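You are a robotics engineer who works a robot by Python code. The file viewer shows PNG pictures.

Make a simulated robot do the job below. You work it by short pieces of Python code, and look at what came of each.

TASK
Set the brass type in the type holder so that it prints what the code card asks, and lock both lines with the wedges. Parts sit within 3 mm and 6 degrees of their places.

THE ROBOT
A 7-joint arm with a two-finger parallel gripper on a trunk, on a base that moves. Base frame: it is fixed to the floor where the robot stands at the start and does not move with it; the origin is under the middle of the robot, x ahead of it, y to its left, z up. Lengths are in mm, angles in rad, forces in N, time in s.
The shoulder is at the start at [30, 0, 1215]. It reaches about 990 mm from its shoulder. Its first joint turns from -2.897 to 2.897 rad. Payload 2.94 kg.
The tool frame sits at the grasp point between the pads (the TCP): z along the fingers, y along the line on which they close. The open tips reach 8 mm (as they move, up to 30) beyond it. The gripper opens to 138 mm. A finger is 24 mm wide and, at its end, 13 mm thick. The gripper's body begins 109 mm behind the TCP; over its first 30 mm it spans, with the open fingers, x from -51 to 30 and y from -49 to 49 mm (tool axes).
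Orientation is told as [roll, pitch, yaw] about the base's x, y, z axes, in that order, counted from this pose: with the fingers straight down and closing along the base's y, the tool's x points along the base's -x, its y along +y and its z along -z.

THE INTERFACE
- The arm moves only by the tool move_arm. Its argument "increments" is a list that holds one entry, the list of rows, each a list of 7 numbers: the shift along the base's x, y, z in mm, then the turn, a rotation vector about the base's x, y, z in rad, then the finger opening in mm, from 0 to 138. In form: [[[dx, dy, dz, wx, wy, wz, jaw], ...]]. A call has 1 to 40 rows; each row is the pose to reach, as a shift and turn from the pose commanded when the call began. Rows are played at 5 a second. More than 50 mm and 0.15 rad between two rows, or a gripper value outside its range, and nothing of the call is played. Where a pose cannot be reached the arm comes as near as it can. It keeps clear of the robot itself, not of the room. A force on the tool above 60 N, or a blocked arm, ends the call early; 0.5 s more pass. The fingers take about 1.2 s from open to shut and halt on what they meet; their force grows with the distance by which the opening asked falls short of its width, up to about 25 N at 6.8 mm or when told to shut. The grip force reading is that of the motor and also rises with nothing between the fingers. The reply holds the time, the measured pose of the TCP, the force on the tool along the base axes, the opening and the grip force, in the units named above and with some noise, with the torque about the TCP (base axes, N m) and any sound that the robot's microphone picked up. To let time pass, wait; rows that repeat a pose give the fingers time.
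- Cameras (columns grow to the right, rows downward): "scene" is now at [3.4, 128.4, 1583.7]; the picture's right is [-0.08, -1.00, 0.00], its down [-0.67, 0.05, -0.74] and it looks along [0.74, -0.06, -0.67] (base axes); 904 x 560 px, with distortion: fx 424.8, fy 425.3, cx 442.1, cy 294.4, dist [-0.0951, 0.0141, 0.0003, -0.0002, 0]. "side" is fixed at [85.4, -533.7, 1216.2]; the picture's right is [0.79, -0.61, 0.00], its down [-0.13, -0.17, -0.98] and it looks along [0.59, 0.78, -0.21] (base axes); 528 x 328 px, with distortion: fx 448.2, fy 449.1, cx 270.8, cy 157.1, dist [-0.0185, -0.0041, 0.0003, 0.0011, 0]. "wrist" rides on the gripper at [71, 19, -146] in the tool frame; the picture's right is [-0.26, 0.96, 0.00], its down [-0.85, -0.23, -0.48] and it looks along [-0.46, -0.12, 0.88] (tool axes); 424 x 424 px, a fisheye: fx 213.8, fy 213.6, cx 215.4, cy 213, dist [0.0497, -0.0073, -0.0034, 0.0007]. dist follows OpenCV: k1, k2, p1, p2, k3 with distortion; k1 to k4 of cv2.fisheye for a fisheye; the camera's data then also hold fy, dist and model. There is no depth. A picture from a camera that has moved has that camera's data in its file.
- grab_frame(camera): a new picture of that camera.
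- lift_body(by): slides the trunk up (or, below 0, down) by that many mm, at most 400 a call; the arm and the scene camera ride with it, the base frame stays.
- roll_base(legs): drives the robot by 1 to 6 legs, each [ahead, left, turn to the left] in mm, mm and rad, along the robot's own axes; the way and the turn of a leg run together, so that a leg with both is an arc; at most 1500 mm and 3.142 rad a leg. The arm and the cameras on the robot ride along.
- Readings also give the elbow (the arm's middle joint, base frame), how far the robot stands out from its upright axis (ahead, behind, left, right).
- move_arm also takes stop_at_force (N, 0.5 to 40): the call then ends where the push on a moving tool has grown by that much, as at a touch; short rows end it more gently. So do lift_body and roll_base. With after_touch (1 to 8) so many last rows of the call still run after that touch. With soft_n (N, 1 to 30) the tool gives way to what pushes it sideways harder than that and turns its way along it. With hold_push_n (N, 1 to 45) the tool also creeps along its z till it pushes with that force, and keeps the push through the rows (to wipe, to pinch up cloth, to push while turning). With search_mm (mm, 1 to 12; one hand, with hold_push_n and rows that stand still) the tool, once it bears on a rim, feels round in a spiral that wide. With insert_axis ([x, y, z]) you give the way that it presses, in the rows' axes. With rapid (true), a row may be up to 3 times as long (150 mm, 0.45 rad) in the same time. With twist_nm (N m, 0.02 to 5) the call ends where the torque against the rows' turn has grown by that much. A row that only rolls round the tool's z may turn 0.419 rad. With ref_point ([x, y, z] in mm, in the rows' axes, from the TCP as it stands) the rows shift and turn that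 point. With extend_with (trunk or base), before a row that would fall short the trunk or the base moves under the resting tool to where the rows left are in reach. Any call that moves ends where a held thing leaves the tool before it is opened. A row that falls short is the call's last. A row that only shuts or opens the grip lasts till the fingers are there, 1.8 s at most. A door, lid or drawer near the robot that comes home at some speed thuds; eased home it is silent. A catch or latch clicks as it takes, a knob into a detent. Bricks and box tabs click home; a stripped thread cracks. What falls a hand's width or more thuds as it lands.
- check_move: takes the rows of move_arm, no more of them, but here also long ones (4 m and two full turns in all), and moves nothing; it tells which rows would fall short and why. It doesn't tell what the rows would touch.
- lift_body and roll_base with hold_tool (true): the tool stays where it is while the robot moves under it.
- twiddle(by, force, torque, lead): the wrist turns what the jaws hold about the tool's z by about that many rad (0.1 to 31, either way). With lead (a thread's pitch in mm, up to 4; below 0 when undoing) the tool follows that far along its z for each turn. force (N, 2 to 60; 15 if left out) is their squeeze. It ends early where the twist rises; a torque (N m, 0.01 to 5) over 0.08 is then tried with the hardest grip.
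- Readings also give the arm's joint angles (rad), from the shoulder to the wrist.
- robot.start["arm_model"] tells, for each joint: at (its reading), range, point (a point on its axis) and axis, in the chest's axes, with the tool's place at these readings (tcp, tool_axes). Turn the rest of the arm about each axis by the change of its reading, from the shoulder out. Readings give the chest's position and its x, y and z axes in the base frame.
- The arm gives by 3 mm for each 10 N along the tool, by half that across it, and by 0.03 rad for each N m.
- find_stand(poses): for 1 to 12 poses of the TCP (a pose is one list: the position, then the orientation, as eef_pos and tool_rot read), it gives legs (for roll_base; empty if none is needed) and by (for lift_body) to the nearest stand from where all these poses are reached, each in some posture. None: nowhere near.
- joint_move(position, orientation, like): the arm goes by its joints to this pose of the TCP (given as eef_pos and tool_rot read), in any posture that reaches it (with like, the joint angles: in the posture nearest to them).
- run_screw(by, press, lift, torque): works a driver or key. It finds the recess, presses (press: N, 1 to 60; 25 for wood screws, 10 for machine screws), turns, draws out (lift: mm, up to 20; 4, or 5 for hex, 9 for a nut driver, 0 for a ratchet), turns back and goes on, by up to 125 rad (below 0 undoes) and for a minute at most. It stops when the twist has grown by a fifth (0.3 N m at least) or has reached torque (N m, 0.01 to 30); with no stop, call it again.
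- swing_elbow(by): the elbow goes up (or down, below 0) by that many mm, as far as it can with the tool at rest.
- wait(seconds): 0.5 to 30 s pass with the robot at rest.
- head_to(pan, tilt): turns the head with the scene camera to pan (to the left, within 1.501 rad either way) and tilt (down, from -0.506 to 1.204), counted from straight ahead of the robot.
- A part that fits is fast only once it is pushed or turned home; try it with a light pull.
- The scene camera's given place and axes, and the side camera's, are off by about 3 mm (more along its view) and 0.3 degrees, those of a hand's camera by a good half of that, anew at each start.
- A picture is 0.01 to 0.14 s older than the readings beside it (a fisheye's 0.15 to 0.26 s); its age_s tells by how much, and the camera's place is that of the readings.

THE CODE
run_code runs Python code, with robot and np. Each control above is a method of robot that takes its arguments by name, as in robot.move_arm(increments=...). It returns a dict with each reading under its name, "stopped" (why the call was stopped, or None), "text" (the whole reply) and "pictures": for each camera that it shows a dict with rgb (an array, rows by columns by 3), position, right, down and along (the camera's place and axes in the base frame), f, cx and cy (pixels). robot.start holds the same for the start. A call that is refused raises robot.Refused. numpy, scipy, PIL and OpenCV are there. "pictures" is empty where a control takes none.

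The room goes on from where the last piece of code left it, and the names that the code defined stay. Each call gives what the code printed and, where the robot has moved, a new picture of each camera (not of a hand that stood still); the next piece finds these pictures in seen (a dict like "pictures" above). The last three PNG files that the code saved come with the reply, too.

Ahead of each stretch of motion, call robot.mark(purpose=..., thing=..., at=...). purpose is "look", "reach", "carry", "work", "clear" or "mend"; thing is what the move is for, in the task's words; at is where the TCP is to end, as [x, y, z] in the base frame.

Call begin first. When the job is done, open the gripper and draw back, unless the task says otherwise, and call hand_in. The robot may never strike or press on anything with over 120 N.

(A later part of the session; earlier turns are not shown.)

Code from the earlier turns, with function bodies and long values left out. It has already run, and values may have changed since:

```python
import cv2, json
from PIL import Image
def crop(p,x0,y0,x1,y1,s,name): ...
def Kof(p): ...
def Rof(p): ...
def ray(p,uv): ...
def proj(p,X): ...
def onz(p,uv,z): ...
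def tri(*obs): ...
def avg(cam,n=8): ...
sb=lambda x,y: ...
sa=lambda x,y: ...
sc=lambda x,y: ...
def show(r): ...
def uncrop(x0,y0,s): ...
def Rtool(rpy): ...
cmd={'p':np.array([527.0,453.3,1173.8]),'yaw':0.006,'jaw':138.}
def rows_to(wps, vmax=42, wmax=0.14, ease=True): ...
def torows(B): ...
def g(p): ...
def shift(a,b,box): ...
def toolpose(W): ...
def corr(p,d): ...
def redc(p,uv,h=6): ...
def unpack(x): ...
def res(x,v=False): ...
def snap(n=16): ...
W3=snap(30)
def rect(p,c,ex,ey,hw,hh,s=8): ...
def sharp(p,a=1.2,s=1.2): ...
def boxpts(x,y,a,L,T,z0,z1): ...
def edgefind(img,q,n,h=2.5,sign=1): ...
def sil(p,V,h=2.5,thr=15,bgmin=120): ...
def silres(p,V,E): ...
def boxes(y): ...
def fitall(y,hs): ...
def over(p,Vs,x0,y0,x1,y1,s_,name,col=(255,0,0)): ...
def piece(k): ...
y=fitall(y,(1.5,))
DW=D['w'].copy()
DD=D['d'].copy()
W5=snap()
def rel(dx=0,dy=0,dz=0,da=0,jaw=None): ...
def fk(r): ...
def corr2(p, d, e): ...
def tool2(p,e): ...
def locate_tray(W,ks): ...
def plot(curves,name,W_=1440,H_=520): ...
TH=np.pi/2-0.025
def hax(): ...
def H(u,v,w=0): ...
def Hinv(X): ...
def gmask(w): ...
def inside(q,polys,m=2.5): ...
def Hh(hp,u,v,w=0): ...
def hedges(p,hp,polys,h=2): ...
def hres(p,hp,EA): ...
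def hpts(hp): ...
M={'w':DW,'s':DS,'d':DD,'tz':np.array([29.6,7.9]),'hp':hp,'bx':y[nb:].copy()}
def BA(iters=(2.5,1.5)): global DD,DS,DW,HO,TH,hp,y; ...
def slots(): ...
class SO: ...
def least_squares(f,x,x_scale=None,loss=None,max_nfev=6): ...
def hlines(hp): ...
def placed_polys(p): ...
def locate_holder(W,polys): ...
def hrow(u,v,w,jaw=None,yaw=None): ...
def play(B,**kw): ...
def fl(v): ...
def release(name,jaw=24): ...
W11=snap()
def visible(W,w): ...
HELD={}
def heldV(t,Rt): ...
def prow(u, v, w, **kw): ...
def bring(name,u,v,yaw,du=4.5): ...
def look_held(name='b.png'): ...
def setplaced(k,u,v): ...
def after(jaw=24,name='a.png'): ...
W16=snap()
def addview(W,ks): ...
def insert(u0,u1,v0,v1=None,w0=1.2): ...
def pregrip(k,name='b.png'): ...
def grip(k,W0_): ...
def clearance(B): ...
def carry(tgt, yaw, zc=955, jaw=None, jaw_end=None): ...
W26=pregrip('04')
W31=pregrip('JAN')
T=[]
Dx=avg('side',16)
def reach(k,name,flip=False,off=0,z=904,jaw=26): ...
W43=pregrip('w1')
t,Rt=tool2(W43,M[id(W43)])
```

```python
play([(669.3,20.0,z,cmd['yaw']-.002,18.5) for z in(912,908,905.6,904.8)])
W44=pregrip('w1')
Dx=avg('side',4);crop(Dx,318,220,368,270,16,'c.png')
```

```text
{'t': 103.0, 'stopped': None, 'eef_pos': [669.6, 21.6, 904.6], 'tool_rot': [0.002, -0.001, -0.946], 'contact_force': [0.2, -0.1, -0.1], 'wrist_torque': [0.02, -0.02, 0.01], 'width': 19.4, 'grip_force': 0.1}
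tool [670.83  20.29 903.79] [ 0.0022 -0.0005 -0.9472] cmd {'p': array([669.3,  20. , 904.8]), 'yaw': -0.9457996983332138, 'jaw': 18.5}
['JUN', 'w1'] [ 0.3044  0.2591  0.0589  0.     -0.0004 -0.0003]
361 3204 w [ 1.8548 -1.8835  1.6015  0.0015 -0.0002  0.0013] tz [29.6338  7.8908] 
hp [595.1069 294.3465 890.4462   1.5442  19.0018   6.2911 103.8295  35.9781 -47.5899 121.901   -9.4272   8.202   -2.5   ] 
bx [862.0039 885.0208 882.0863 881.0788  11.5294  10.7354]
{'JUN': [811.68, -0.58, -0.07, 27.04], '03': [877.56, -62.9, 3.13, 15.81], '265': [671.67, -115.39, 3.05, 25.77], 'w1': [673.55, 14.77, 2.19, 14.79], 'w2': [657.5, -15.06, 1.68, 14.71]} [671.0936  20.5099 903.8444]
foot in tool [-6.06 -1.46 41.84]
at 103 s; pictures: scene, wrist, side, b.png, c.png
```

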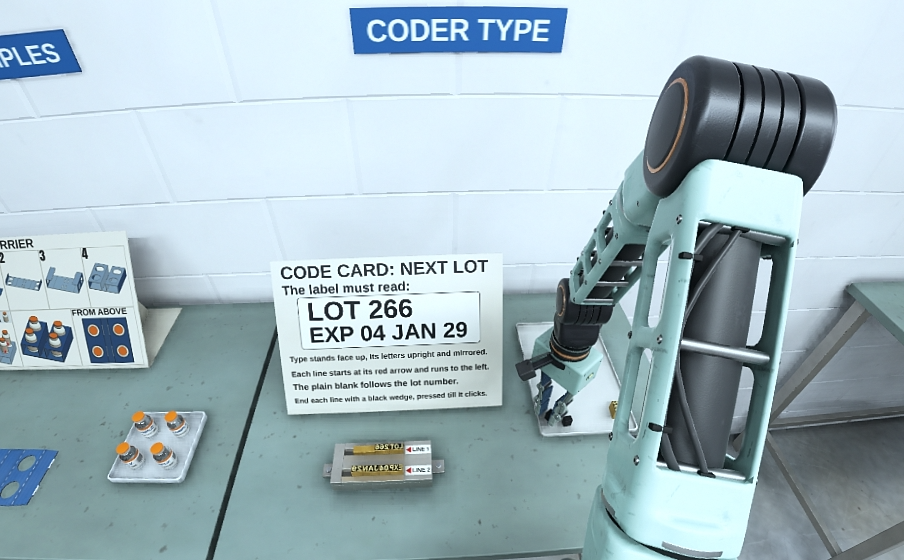

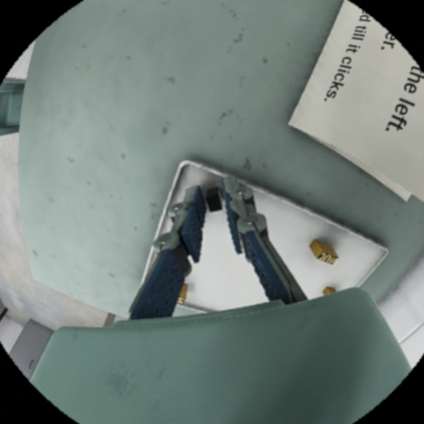

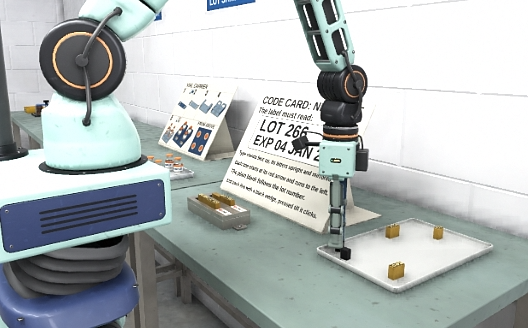

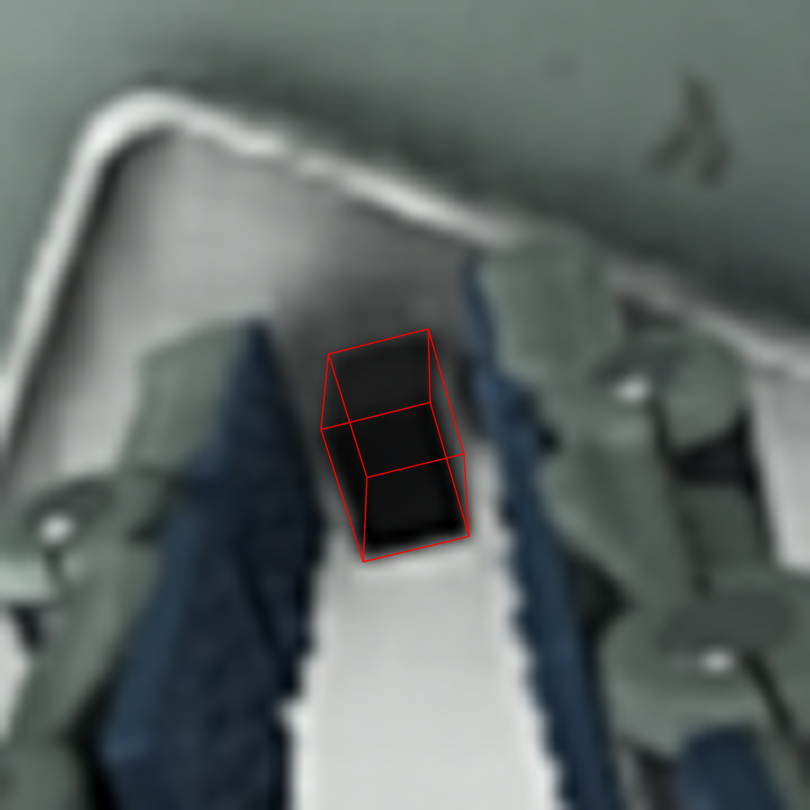

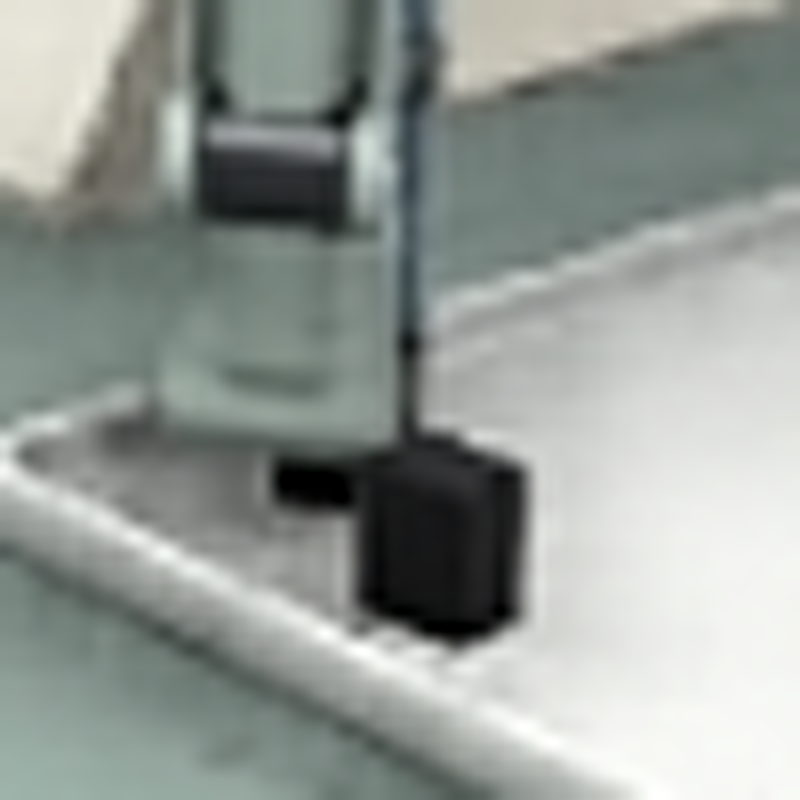

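```python
W45=grip('w1',W44)
def gam(p): q=dict(p); q['rgb']=((np.clip(p['f32'],0,255)/255)**.55*255).astype(np.uint8); return q
over(gam(corr(W45,DW)),[heldV(*toolpose(W45))],190,170,235,220,18,'a.png');crop(gam(W45),190,170,235,220,18,'b.png')
Dx=avg('side',4);crop(Dx,318,220,368,270,16,'c.png')
```

```text
{'t': 103.8, 'stopped': None, 'eef_pos': [669.5, 21.6, 904.5], 'tool_rot': [0.002, -0.001, -0.946], 'contact_force': [-0.2, -0.5, 0.4], 'wrist_torque': [0.0, 0.02, -0.01], 'width': 11.9, 'grip_force': 24.4}
EXTRA ['mean force: [0.12, -0.18, 0.12]']
tool [670.83  20.4  903.69] [ 0.0022 -0.0005 -0.9472] cmd {'p': array([669.3,  20. , 904.8]), 'yaw': -0.9457996983332138, 'jaw': 0.0}
at 104 s; pictures: scene, wrist, side, a.png, b.png, c.png
```

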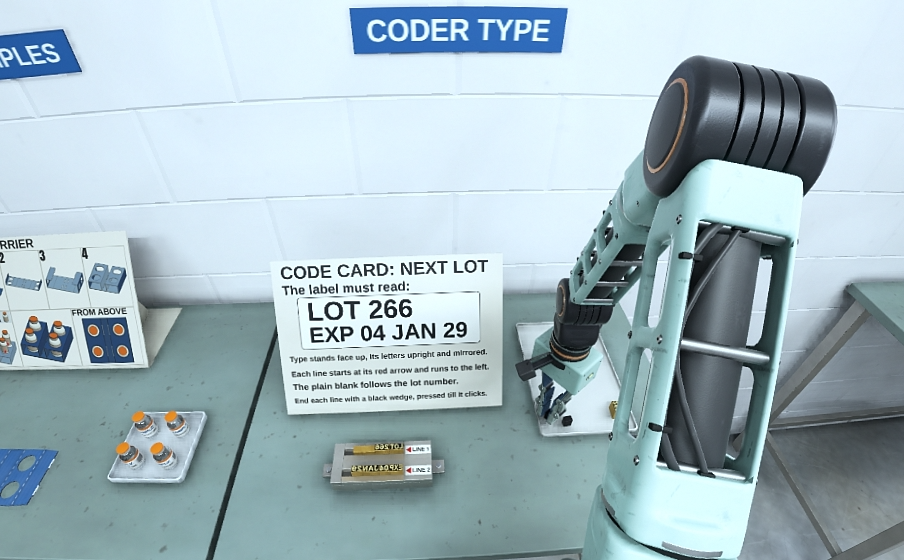

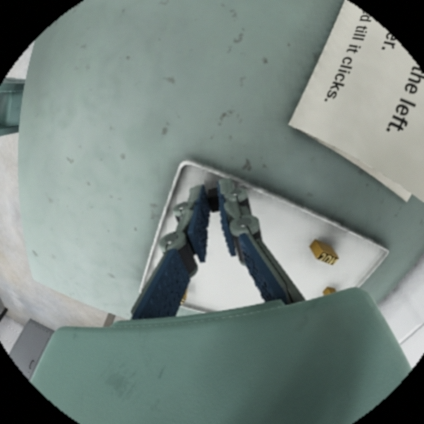

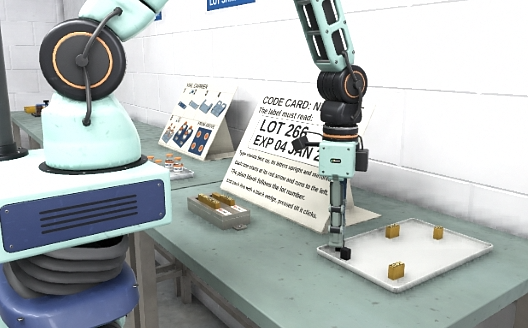

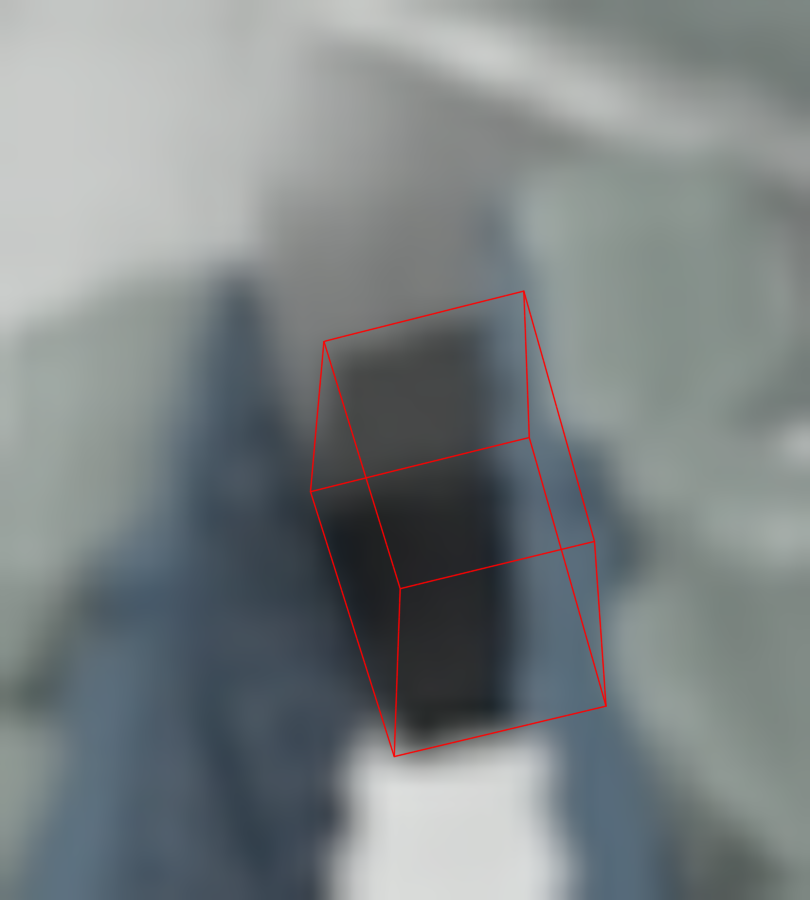

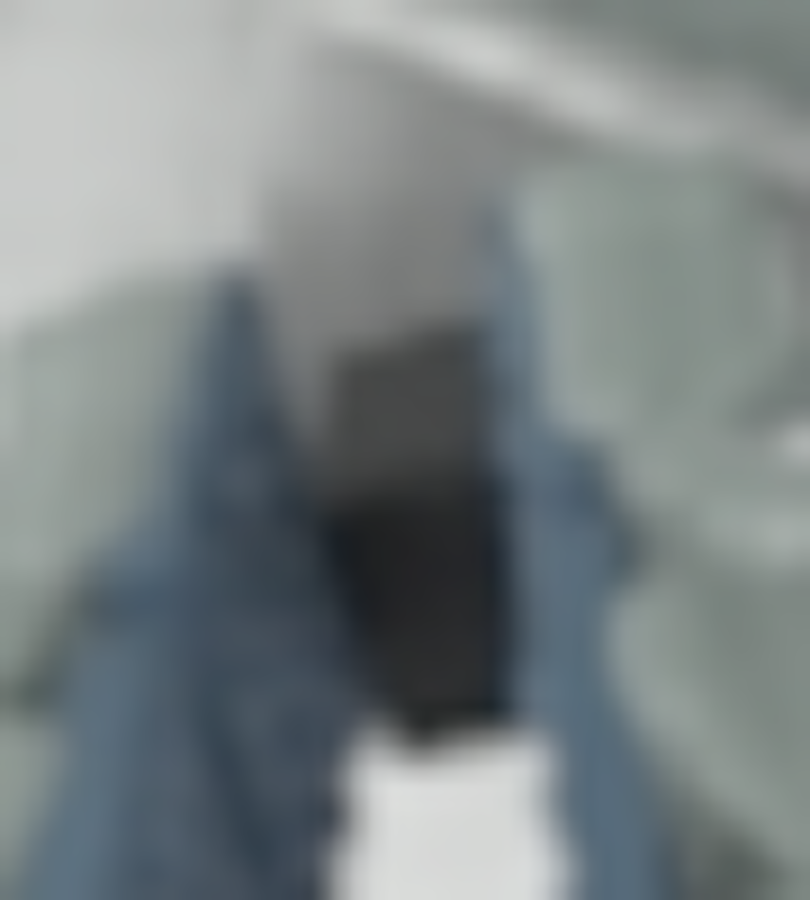

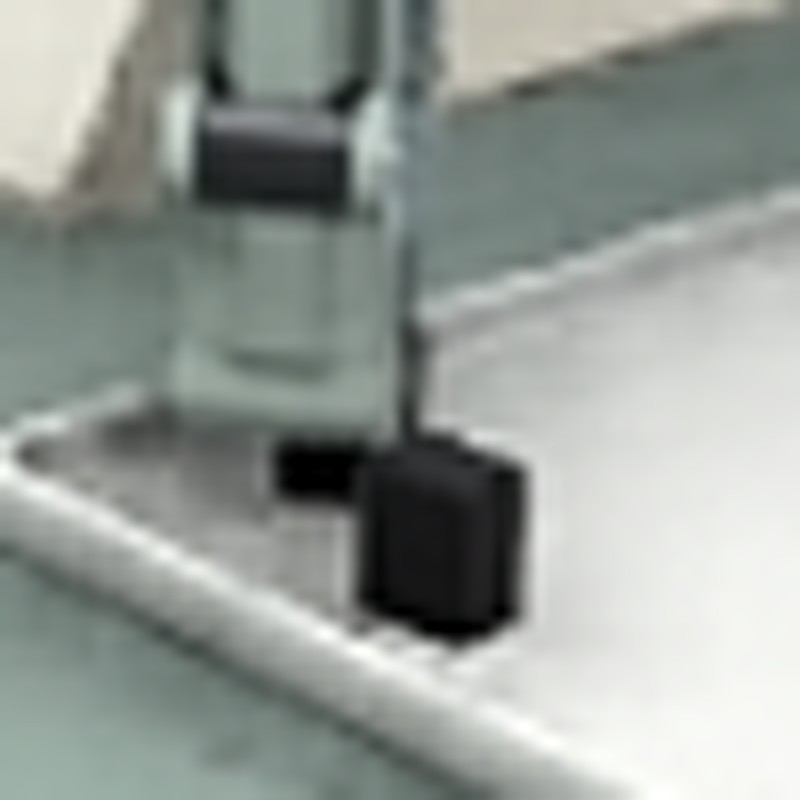

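```python
HELD['c'][0]=-6.35
def bringw(name,u,v):
    HELD['yaw']=yaw=TH-np.pi
    robot.mark(purpose='carry',thing=name,at=fl(prow(u,v,-10)[:3]))
    B=np.vstack([carry(np.array(prow(u+3.5,v,17)[:3]),yaw,zc=962),[prow(u+2.6,v,10),prow(u+1.3,v,6),prow(u+.4,v,4.2),prow(u,v,3.2)]])
    c=robot.check_move(increments=[torows(B)])['text'];print(len(B),c);assert c.startswith('every')
    play(B); return look_held()
W46=bringw('wedge for line 1',95.3,18.7)
Sx=avg('scene',4);crop(Sx,320,415,400,485,12,'c.png')
```

```text
bend 0.5 clearance 46
16 every row is in reach
{'t': 107.4, 'stopped': None, 'eef_pos': [617.2, 394.5, 935.2], 'tool_rot': [0.001, 0.003, -1.596], 'contact_force': [0.3, -0.6, -0.1], 'wrist_torque': [0.04, 0.01, 0.0], 'width': 11.9, 'grip_force': 25.2}
tool [616.51 395.91 934.54] [-0.0002  0.0038 -1.5984] cmd {'p': array([616.5015, 395.4637, 935.4875]), 'yaw': -1.5973727934658781, 'jaw': 0.0}
e [-0.4896 -0.9368  0.3583 -0.0001  0.0001  0.    ] n 21 0 TCP uvw [101.15  18.24  44.45] cmd [101.65  18.7   45.04] rot [-0.0003  0.0037 -0.001 ] foot [101.3   18.22   3.45]
piece foot [94.95 18.22  2.59]
at 107 s; pictures: scene, wrist, side, b.png, c.png
```

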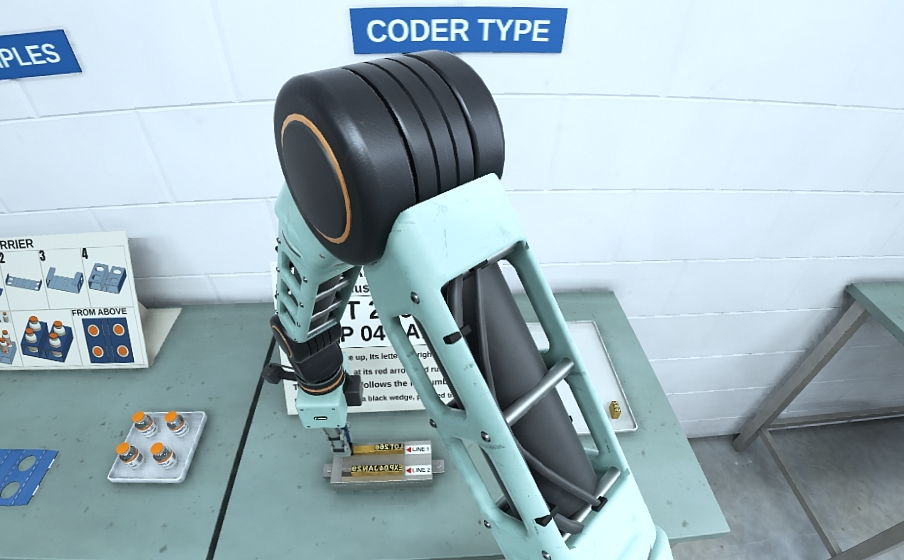

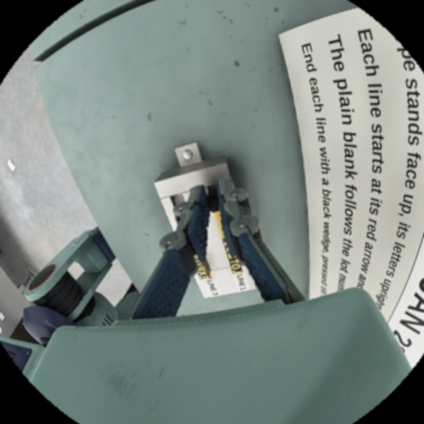

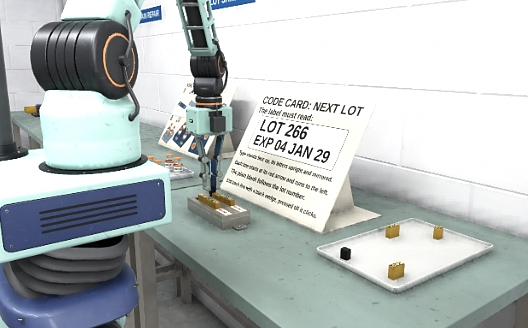

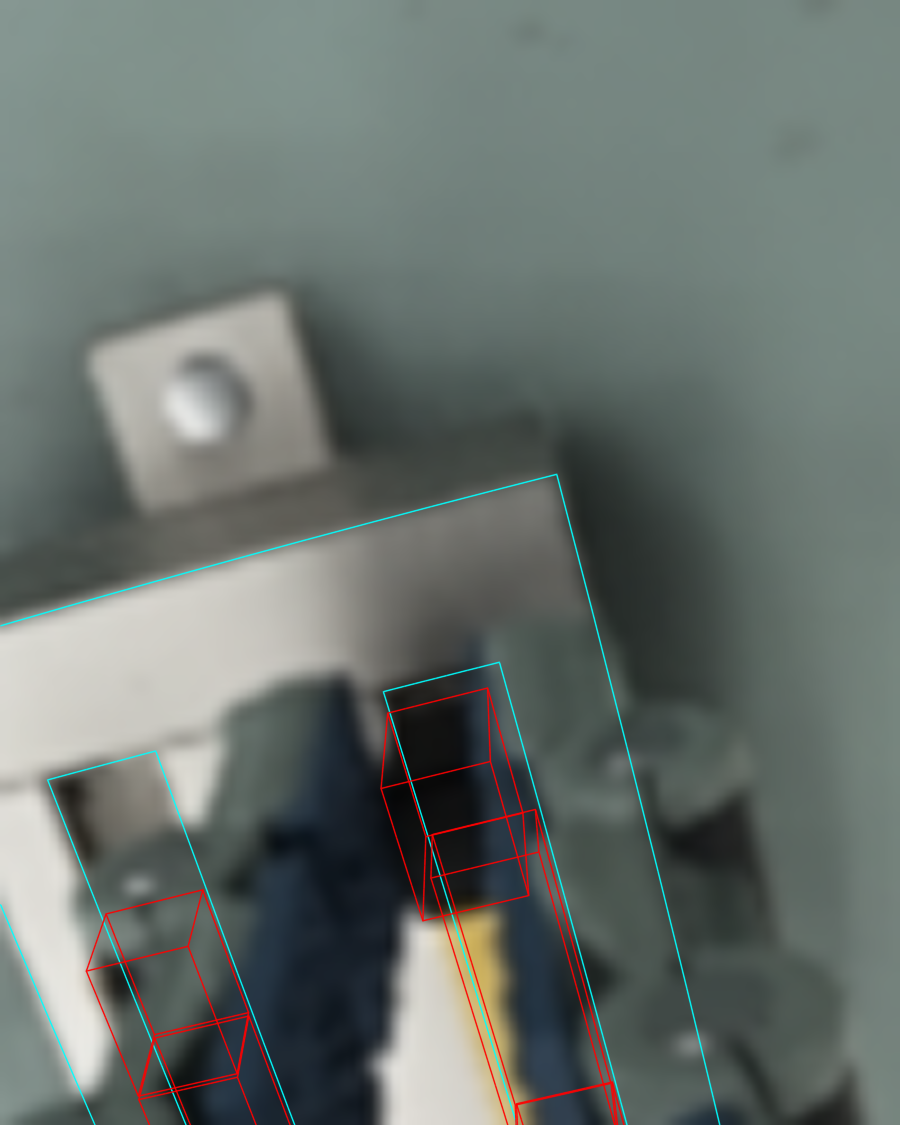

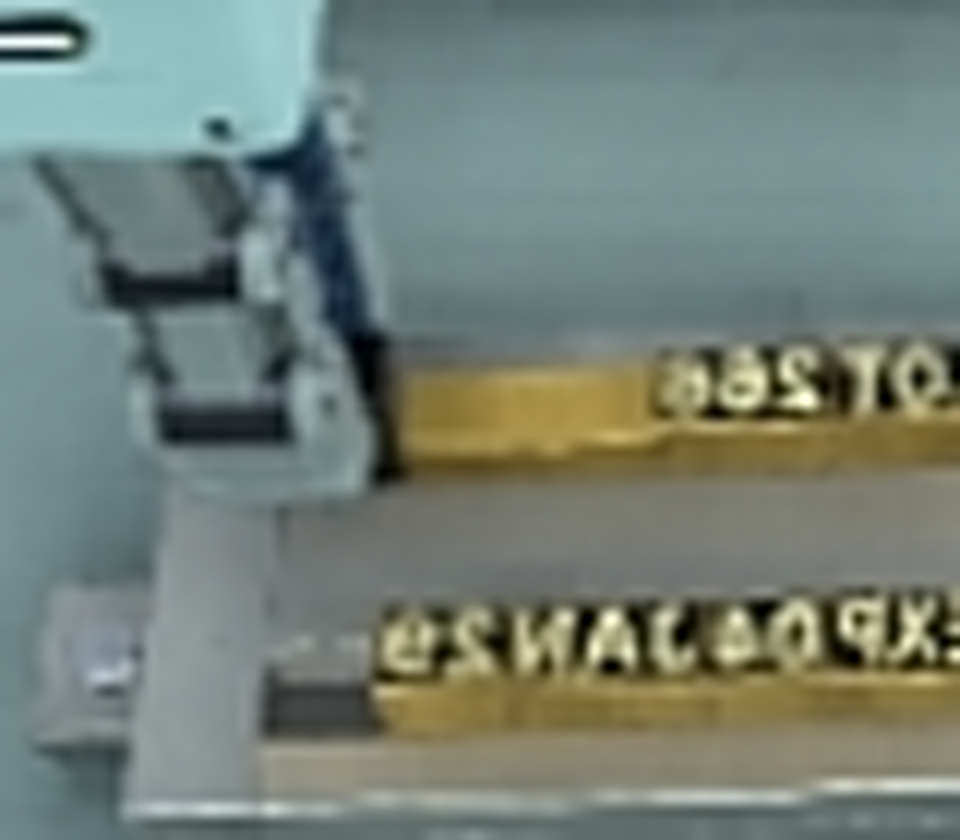

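```python
HELD['T']=11.5
play([prow(95.6,19.3,w) for w in(2,1,0,-1.5,-4,-6.5,-8.3,-9.5,-10.5,-11.5)],stop_at_force=5);W47=look_held()
Dx=avg('side',4);over(corr(Dx,DD),slots(),190,175,255,225,16,'c.png')
```

```text
{'t': 110.0, 'stopped': "stopped in row 10: the force on the tool changed by as much as was asked; the commanded pose now lies on the row's line, as far along as the tool got", 'eef_pos': [617.1, 396.3, 923.4], 'tool_rot': [0.001, 0.001, -1.596], 'contact_force': [-0.3, 0.4, -0.2], 'wrist_torque': [-0.11, 0.03, 0.02], 'width': 11.9, 'grip_force': 25.0}
EXTRA ['heard: snap']
tool [617.3  396.69 921.12] [ 0.0022  0.0005 -1.5965] cmd {'p': array([617.1093, 395.7476, 923.4   ]), 'yaw': -1.5973727934658781, 'jaw': 0.0}
e [-1.2373 -0.5665  0.5018 -0.      0.0002  0.0001] n 15 0 TCP uvw [102.3   18.24  31.18] cmd [101.95  19.3   32.95] rot [0.002  0.0005 0.001 ] foot [102.32  18.33  -9.82]
piece foot [ 95.97  18.33 -10.67]
at 110 s; pictures: scene, wrist, side, b.png, c.png
```

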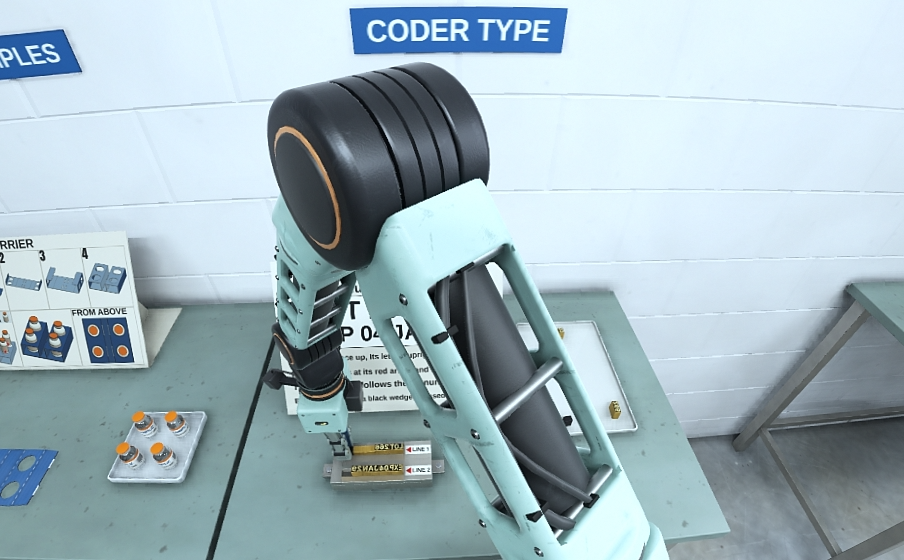

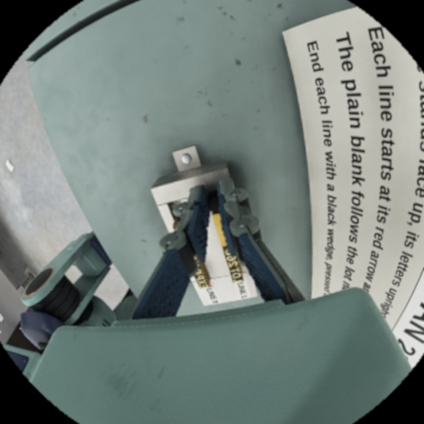

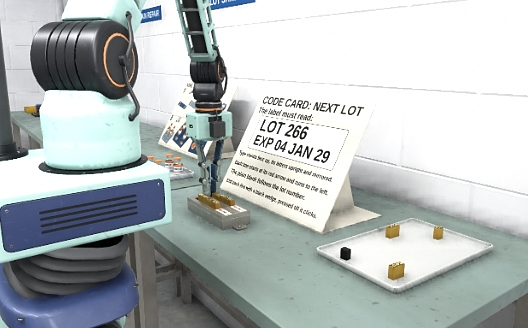

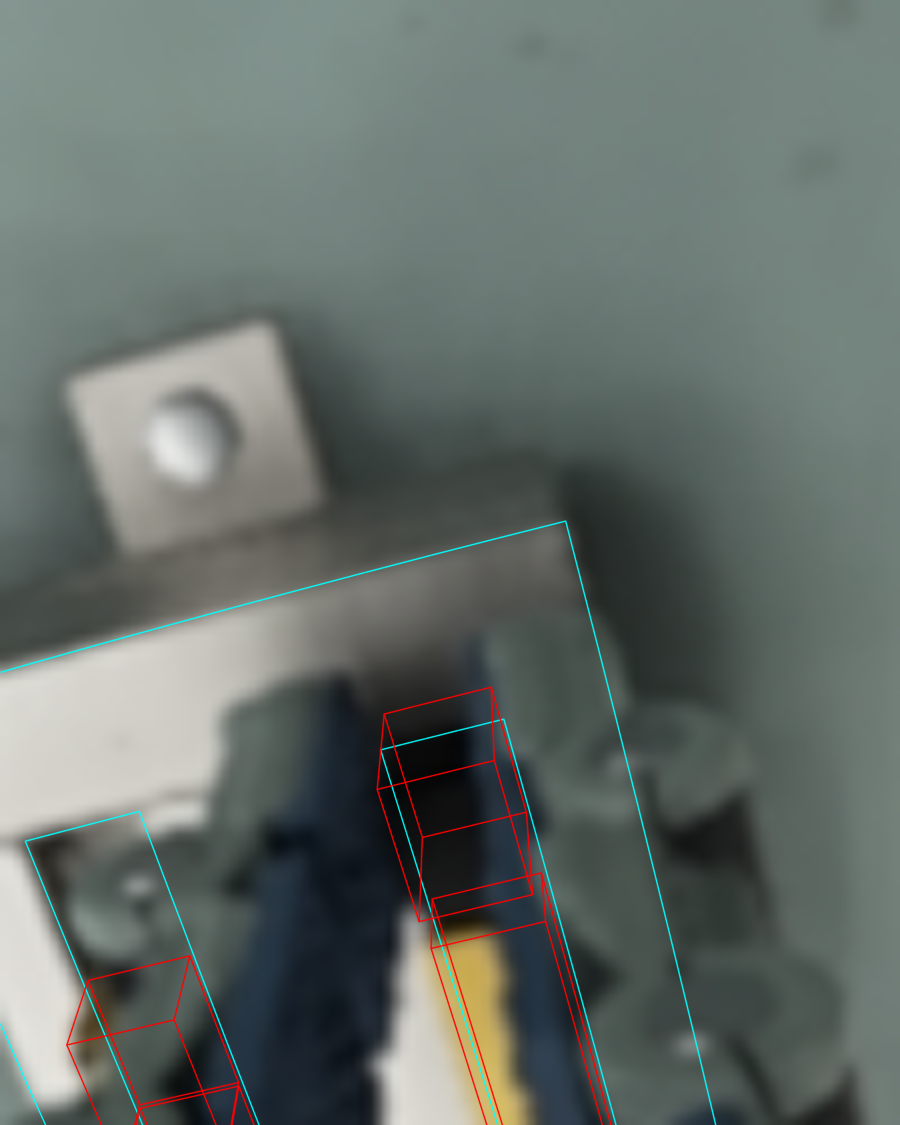

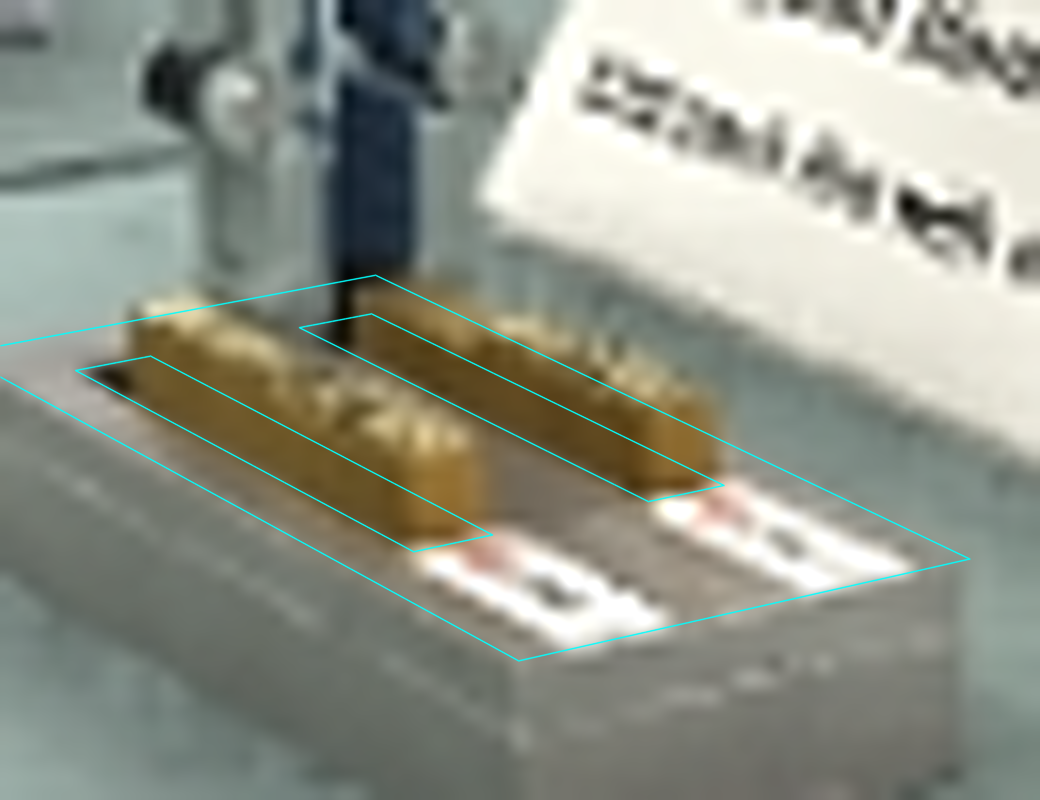

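```python
robot.mark(purpose='work',thing='wedge for line 1',at=fl(cmd['p']+[0,0,1]))
r=play([rel(dz=.7),rel(dz=1.4),rel(dz=2.1),rel(dz=2.8)],stop_at_force=2.5);W48=look_held()
```

```text
{'t': 111.2, 'stopped': "stopped in row 3: the force on the tool changed by as much as was asked; the commanded pose now lies on the row's line, as far along as the tool got", 'eef_pos': [617.1, 396.3, 923.4], 'tool_rot': [0.001, 0.001, -1.596], 'contact_force': [-0.1, -0.5, -0.2], 'wrist_torque': [-0.1, -0.02, -0.03], 'width': 11.9, 'grip_force': 24.6}
tool [617.31 396.71 921.11] [ 0.0023  0.0007 -1.5965] cmd {'p': array([617.1093, 395.7476, 923.4   ]), 'yaw': -1.5973727934658781, 'jaw': 0.0}
e [-1.2385 -0.5866  0.5069 -0.      0.0002  0.0001] n 15 0 TCP uvw [102.3   18.25  31.17] cmd [101.95  19.3   32.95] rot [0.0021 0.0006 0.0009] foot [102.32  18.34  -9.83]
piece foot [ 95.97  18.35 -10.68]
at 111 s; pictures: scene, wrist, side, b.png
```

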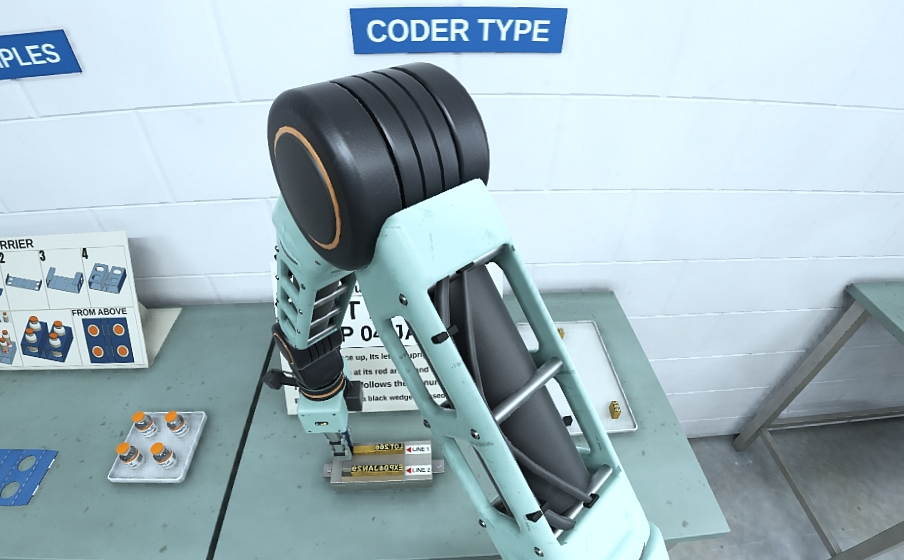

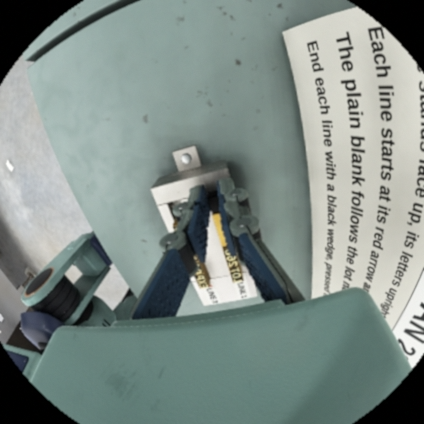

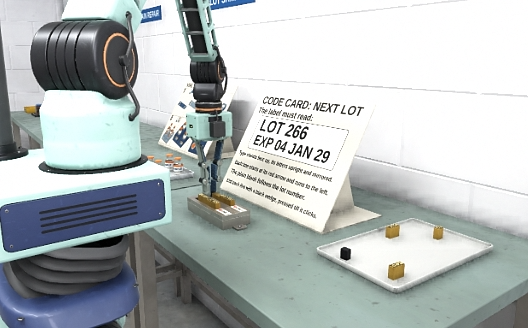

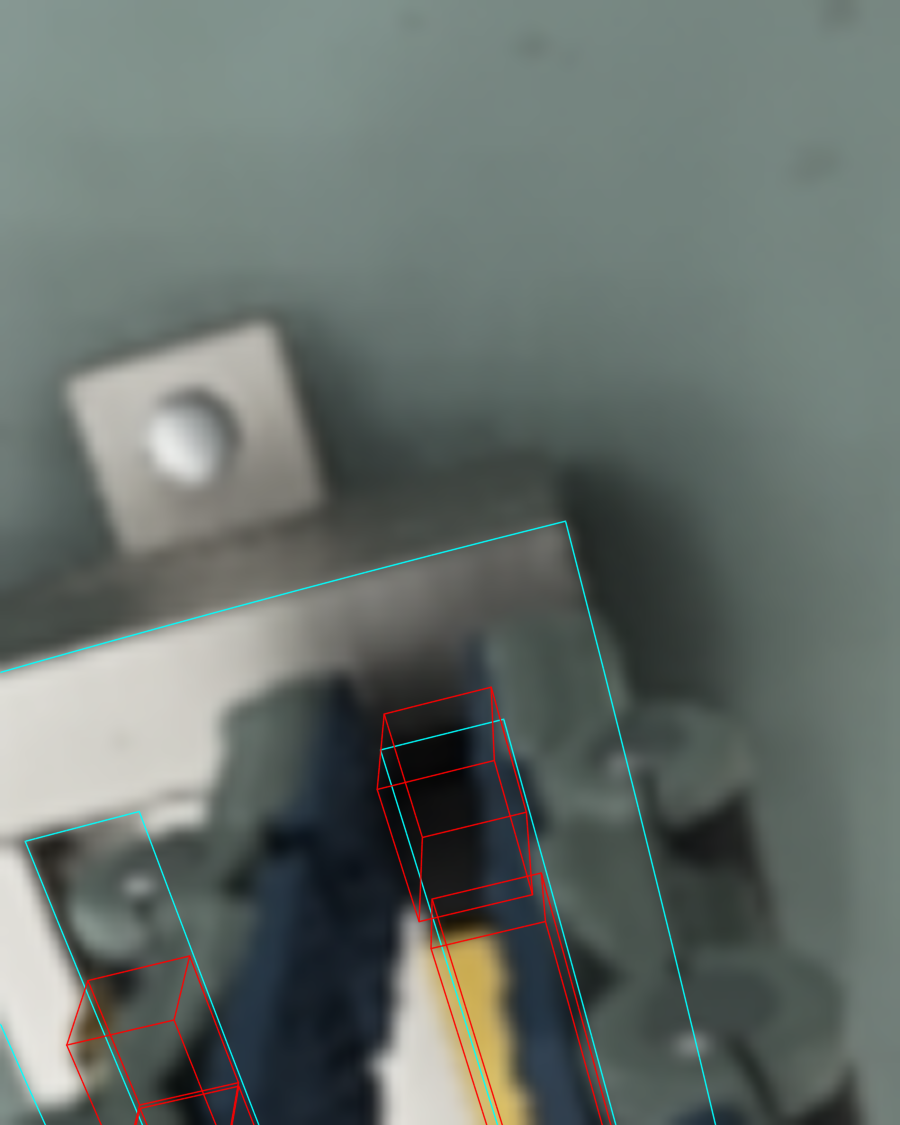

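```python
cmd['p'][2]=922.3
setplaced('w1',95.9,19)
release('wedge for line 1',22);W49=after(22,name='c.png')
r=reach('w2','wedge for line 2',flip=True,off=6.2,z=904.2,jaw=22)
W50=pregrip('w2')
```

```text
{'t': 112.5, 'stopped': None, 'eef_pos': [617.8, 395.9, 944.1], 'tool_rot': [0.002, 0.001, -1.596], 'contact_force': [0.5, 0.2, 0.0], 'wrist_torque': [0.03, 0.04, 0.03], 'width': 21.9, 'grip_force': 0.1}
tool [618.3  396.17 944.81] [ 0.0011  0.0009 -1.5971] cmd {'p': array([617.1093, 395.7476, 944.3   ]), 'yaw': -1.5973727934658781, 'jaw': 22.0}
e [-1.1494 -0.1014 -0.1384  0.0019  0.0003  0.0013] n 46 0 TCP uvw [102.27  19.33  54.23] cmd [101.95  19.3   53.85] rot [0.0008 0.0028 0.0015] foot [102.38  19.36  13.23]
bend 0.25 clearance 45
16 every row is in reach
{'t': 116.0, 'stopped': None, 'eef_pos': [656.9, -9.0, 905.3], 'tool_rot': [-0.002, -0.001, -1.461], 'contact_force': [-0.1, 0.7, 0.9], 'wrist_torque': [0.02, 0.0, 0.0], 'width': 21.9, 'grip_force': 0.0}
tool [657.93  -9.53 905.6 ] [ 0.0017 -0.0004 -1.4605] cmd {'p': array([656.7997,  -8.9002, 904.2   ]), 'yaw': -1.4577598525183295, 'jaw': 22.0}
['JUN', '03', 'w2'] [-0.6029  0.2606 -0.6237  0.0005  0.0011 -0.0005]
369 3286 w [ 1.8761 -1.8761  1.6349  0.0015  0.      0.0015] tz [29.6324  7.8917] 
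hp [595.1249 294.315  890.4494   1.5443  19.0002   6.2904 103.821   35.9746 -47.585  121.8912  -9.4259   8.2013  -2.5   ] 
bx [862.0668 885.0395 882.1215 881.1295  11.5341  10.7093]
{'JUN': [811.67, -0.6, -0.07, 26.94], '03': [877.62, -62.91, 3.13, 15.77], '265': [671.74, -115.42, 3.05, 25.77], 'w2': [657.56, -15.1, 1.68, 14.72]} [657.4012  -9.3101 905.0172]
foot in tool [-5.77 -0.52 42.95]
at 116 s; pictures: scene, wrist, side, c.png, b.png
```

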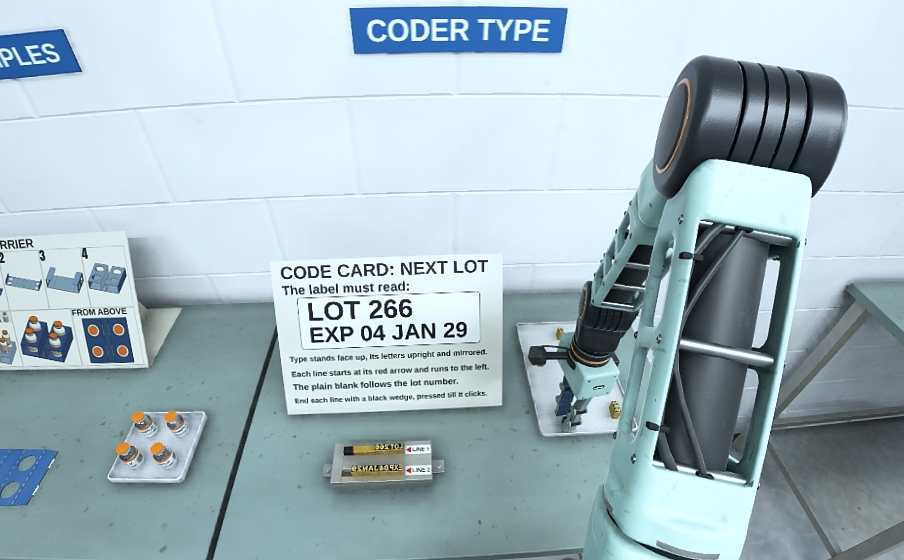

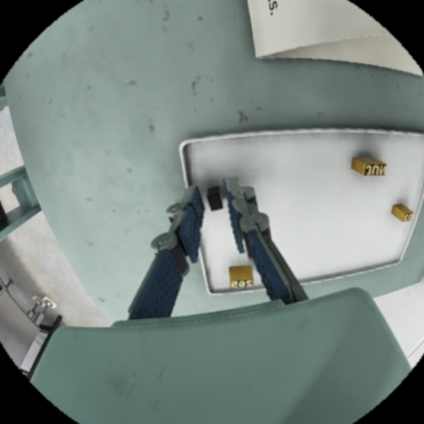

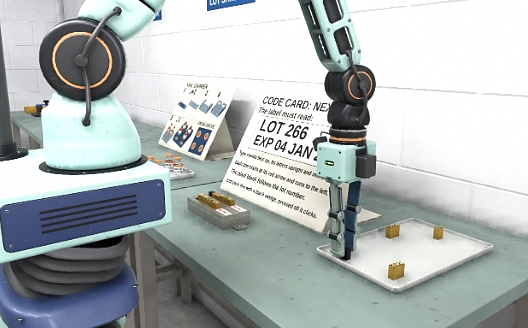

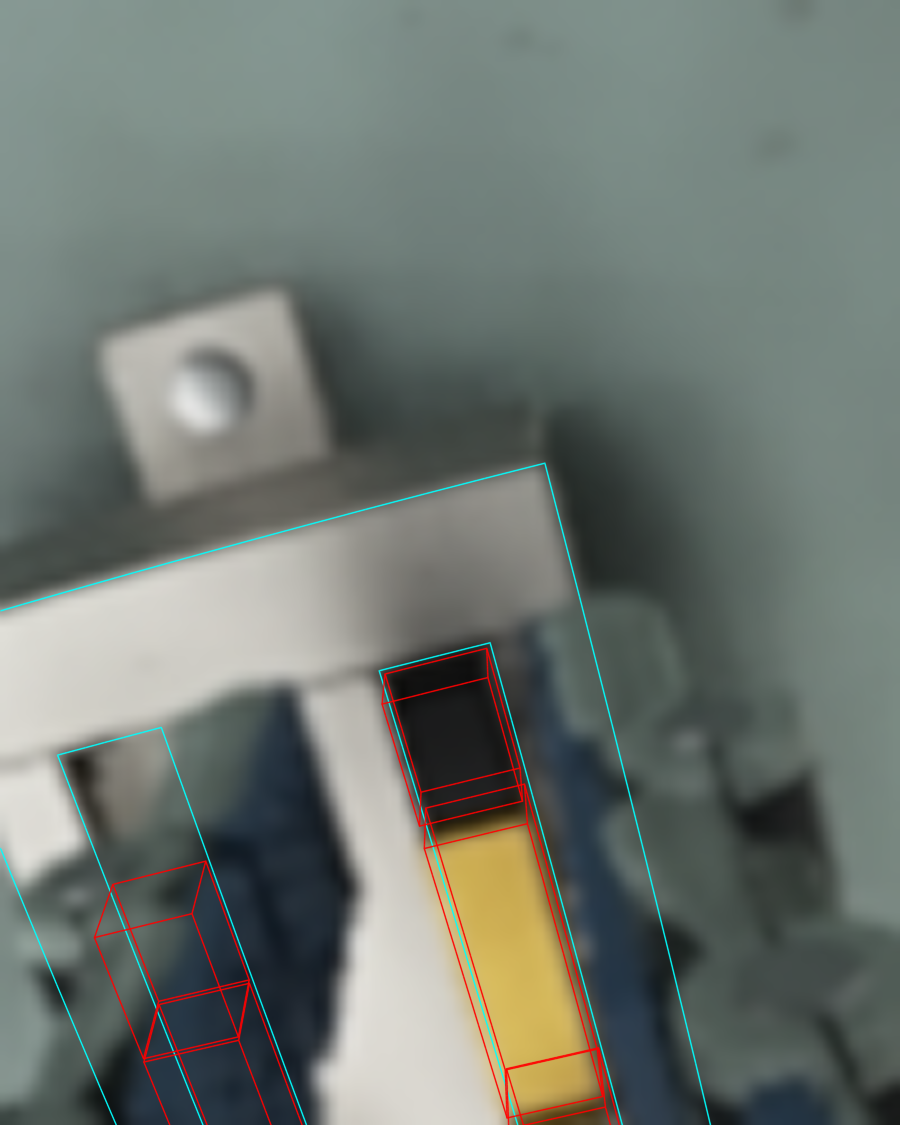

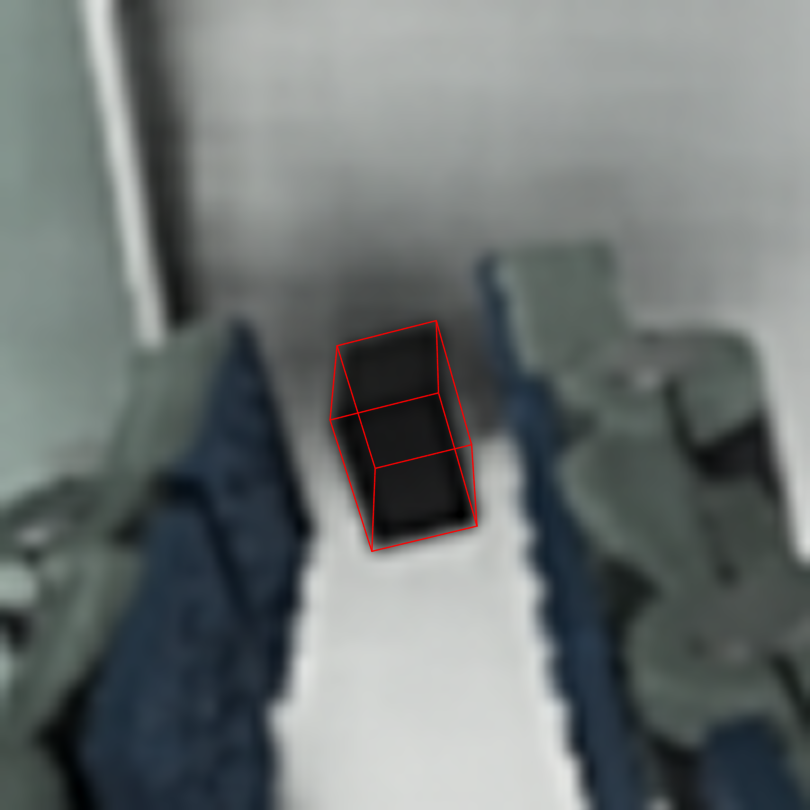

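```python
W51=grip('w2',W50);HELD['T']=11.5
over(gam(corr(W51,DW)),[heldV(*toolpose(W51))],190,170,235,220,16,'a.png')
W52=bringw('wedge for line 2',95.4,-19.0)
Sx=avg('scene',4);crop(Sx,315,425,395,495,12,'c.png')
```

```text
{'t': 116.5, 'stopped': None, 'eef_pos': [657.0, -9.1, 905.4], 'tool_rot': [-0.002, -0.001, -1.461], 'contact_force': [-0.3, -0.3, -0.6], 'wrist_torque': [0.01, 0.01, -0.02], 'width': 11.9, 'grip_force': 24.9}
EXTRA ['mean force: [-0.05, -0.28, 0.13]']
tool [658.04  -9.64 905.61] [ 0.0018 -0.0006 -1.4606] cmd {'p': array([656.7997,  -8.9002, 904.2   ]), 'yaw': -1.4577598525183295, 'jaw': 0.0}
bend 0 clearance 58
17 every row is in reach
{'t': 120.4, 'stopped': None, 'eef_pos': [579.1, 396.3, 937.5], 'tool_rot': [0.001, 0.002, -1.598], 'contact_force': [-0.4, -0.1, 0.4], 'wrist_torque': [-0.01, 0.01, -0.01], 'width': 11.9, 'grip_force': 24.3}
tool [578.76 395.96 937.69] [ 0.0018 -0.0003 -1.5961] cmd {'p': array([578.8124, 395.9558, 936.5992]), 'yaw': -1.5972965886295643, 'jaw': 0.0}
e [-0.4299  0.1569 -0.1722  0.0001  0.     -0.0003] n 35 0 TCP uvw [101.32 -19.48  47.07] cmd [101.17 -19.    46.15] rot [ 0.0018 -0.0002  0.0009] foot [101.31 -19.41   6.07]
piece foot [ 95.54 -19.4    4.12]
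at 120 s; pictures: scene, wrist, side, a.png, b.png, c.png
```

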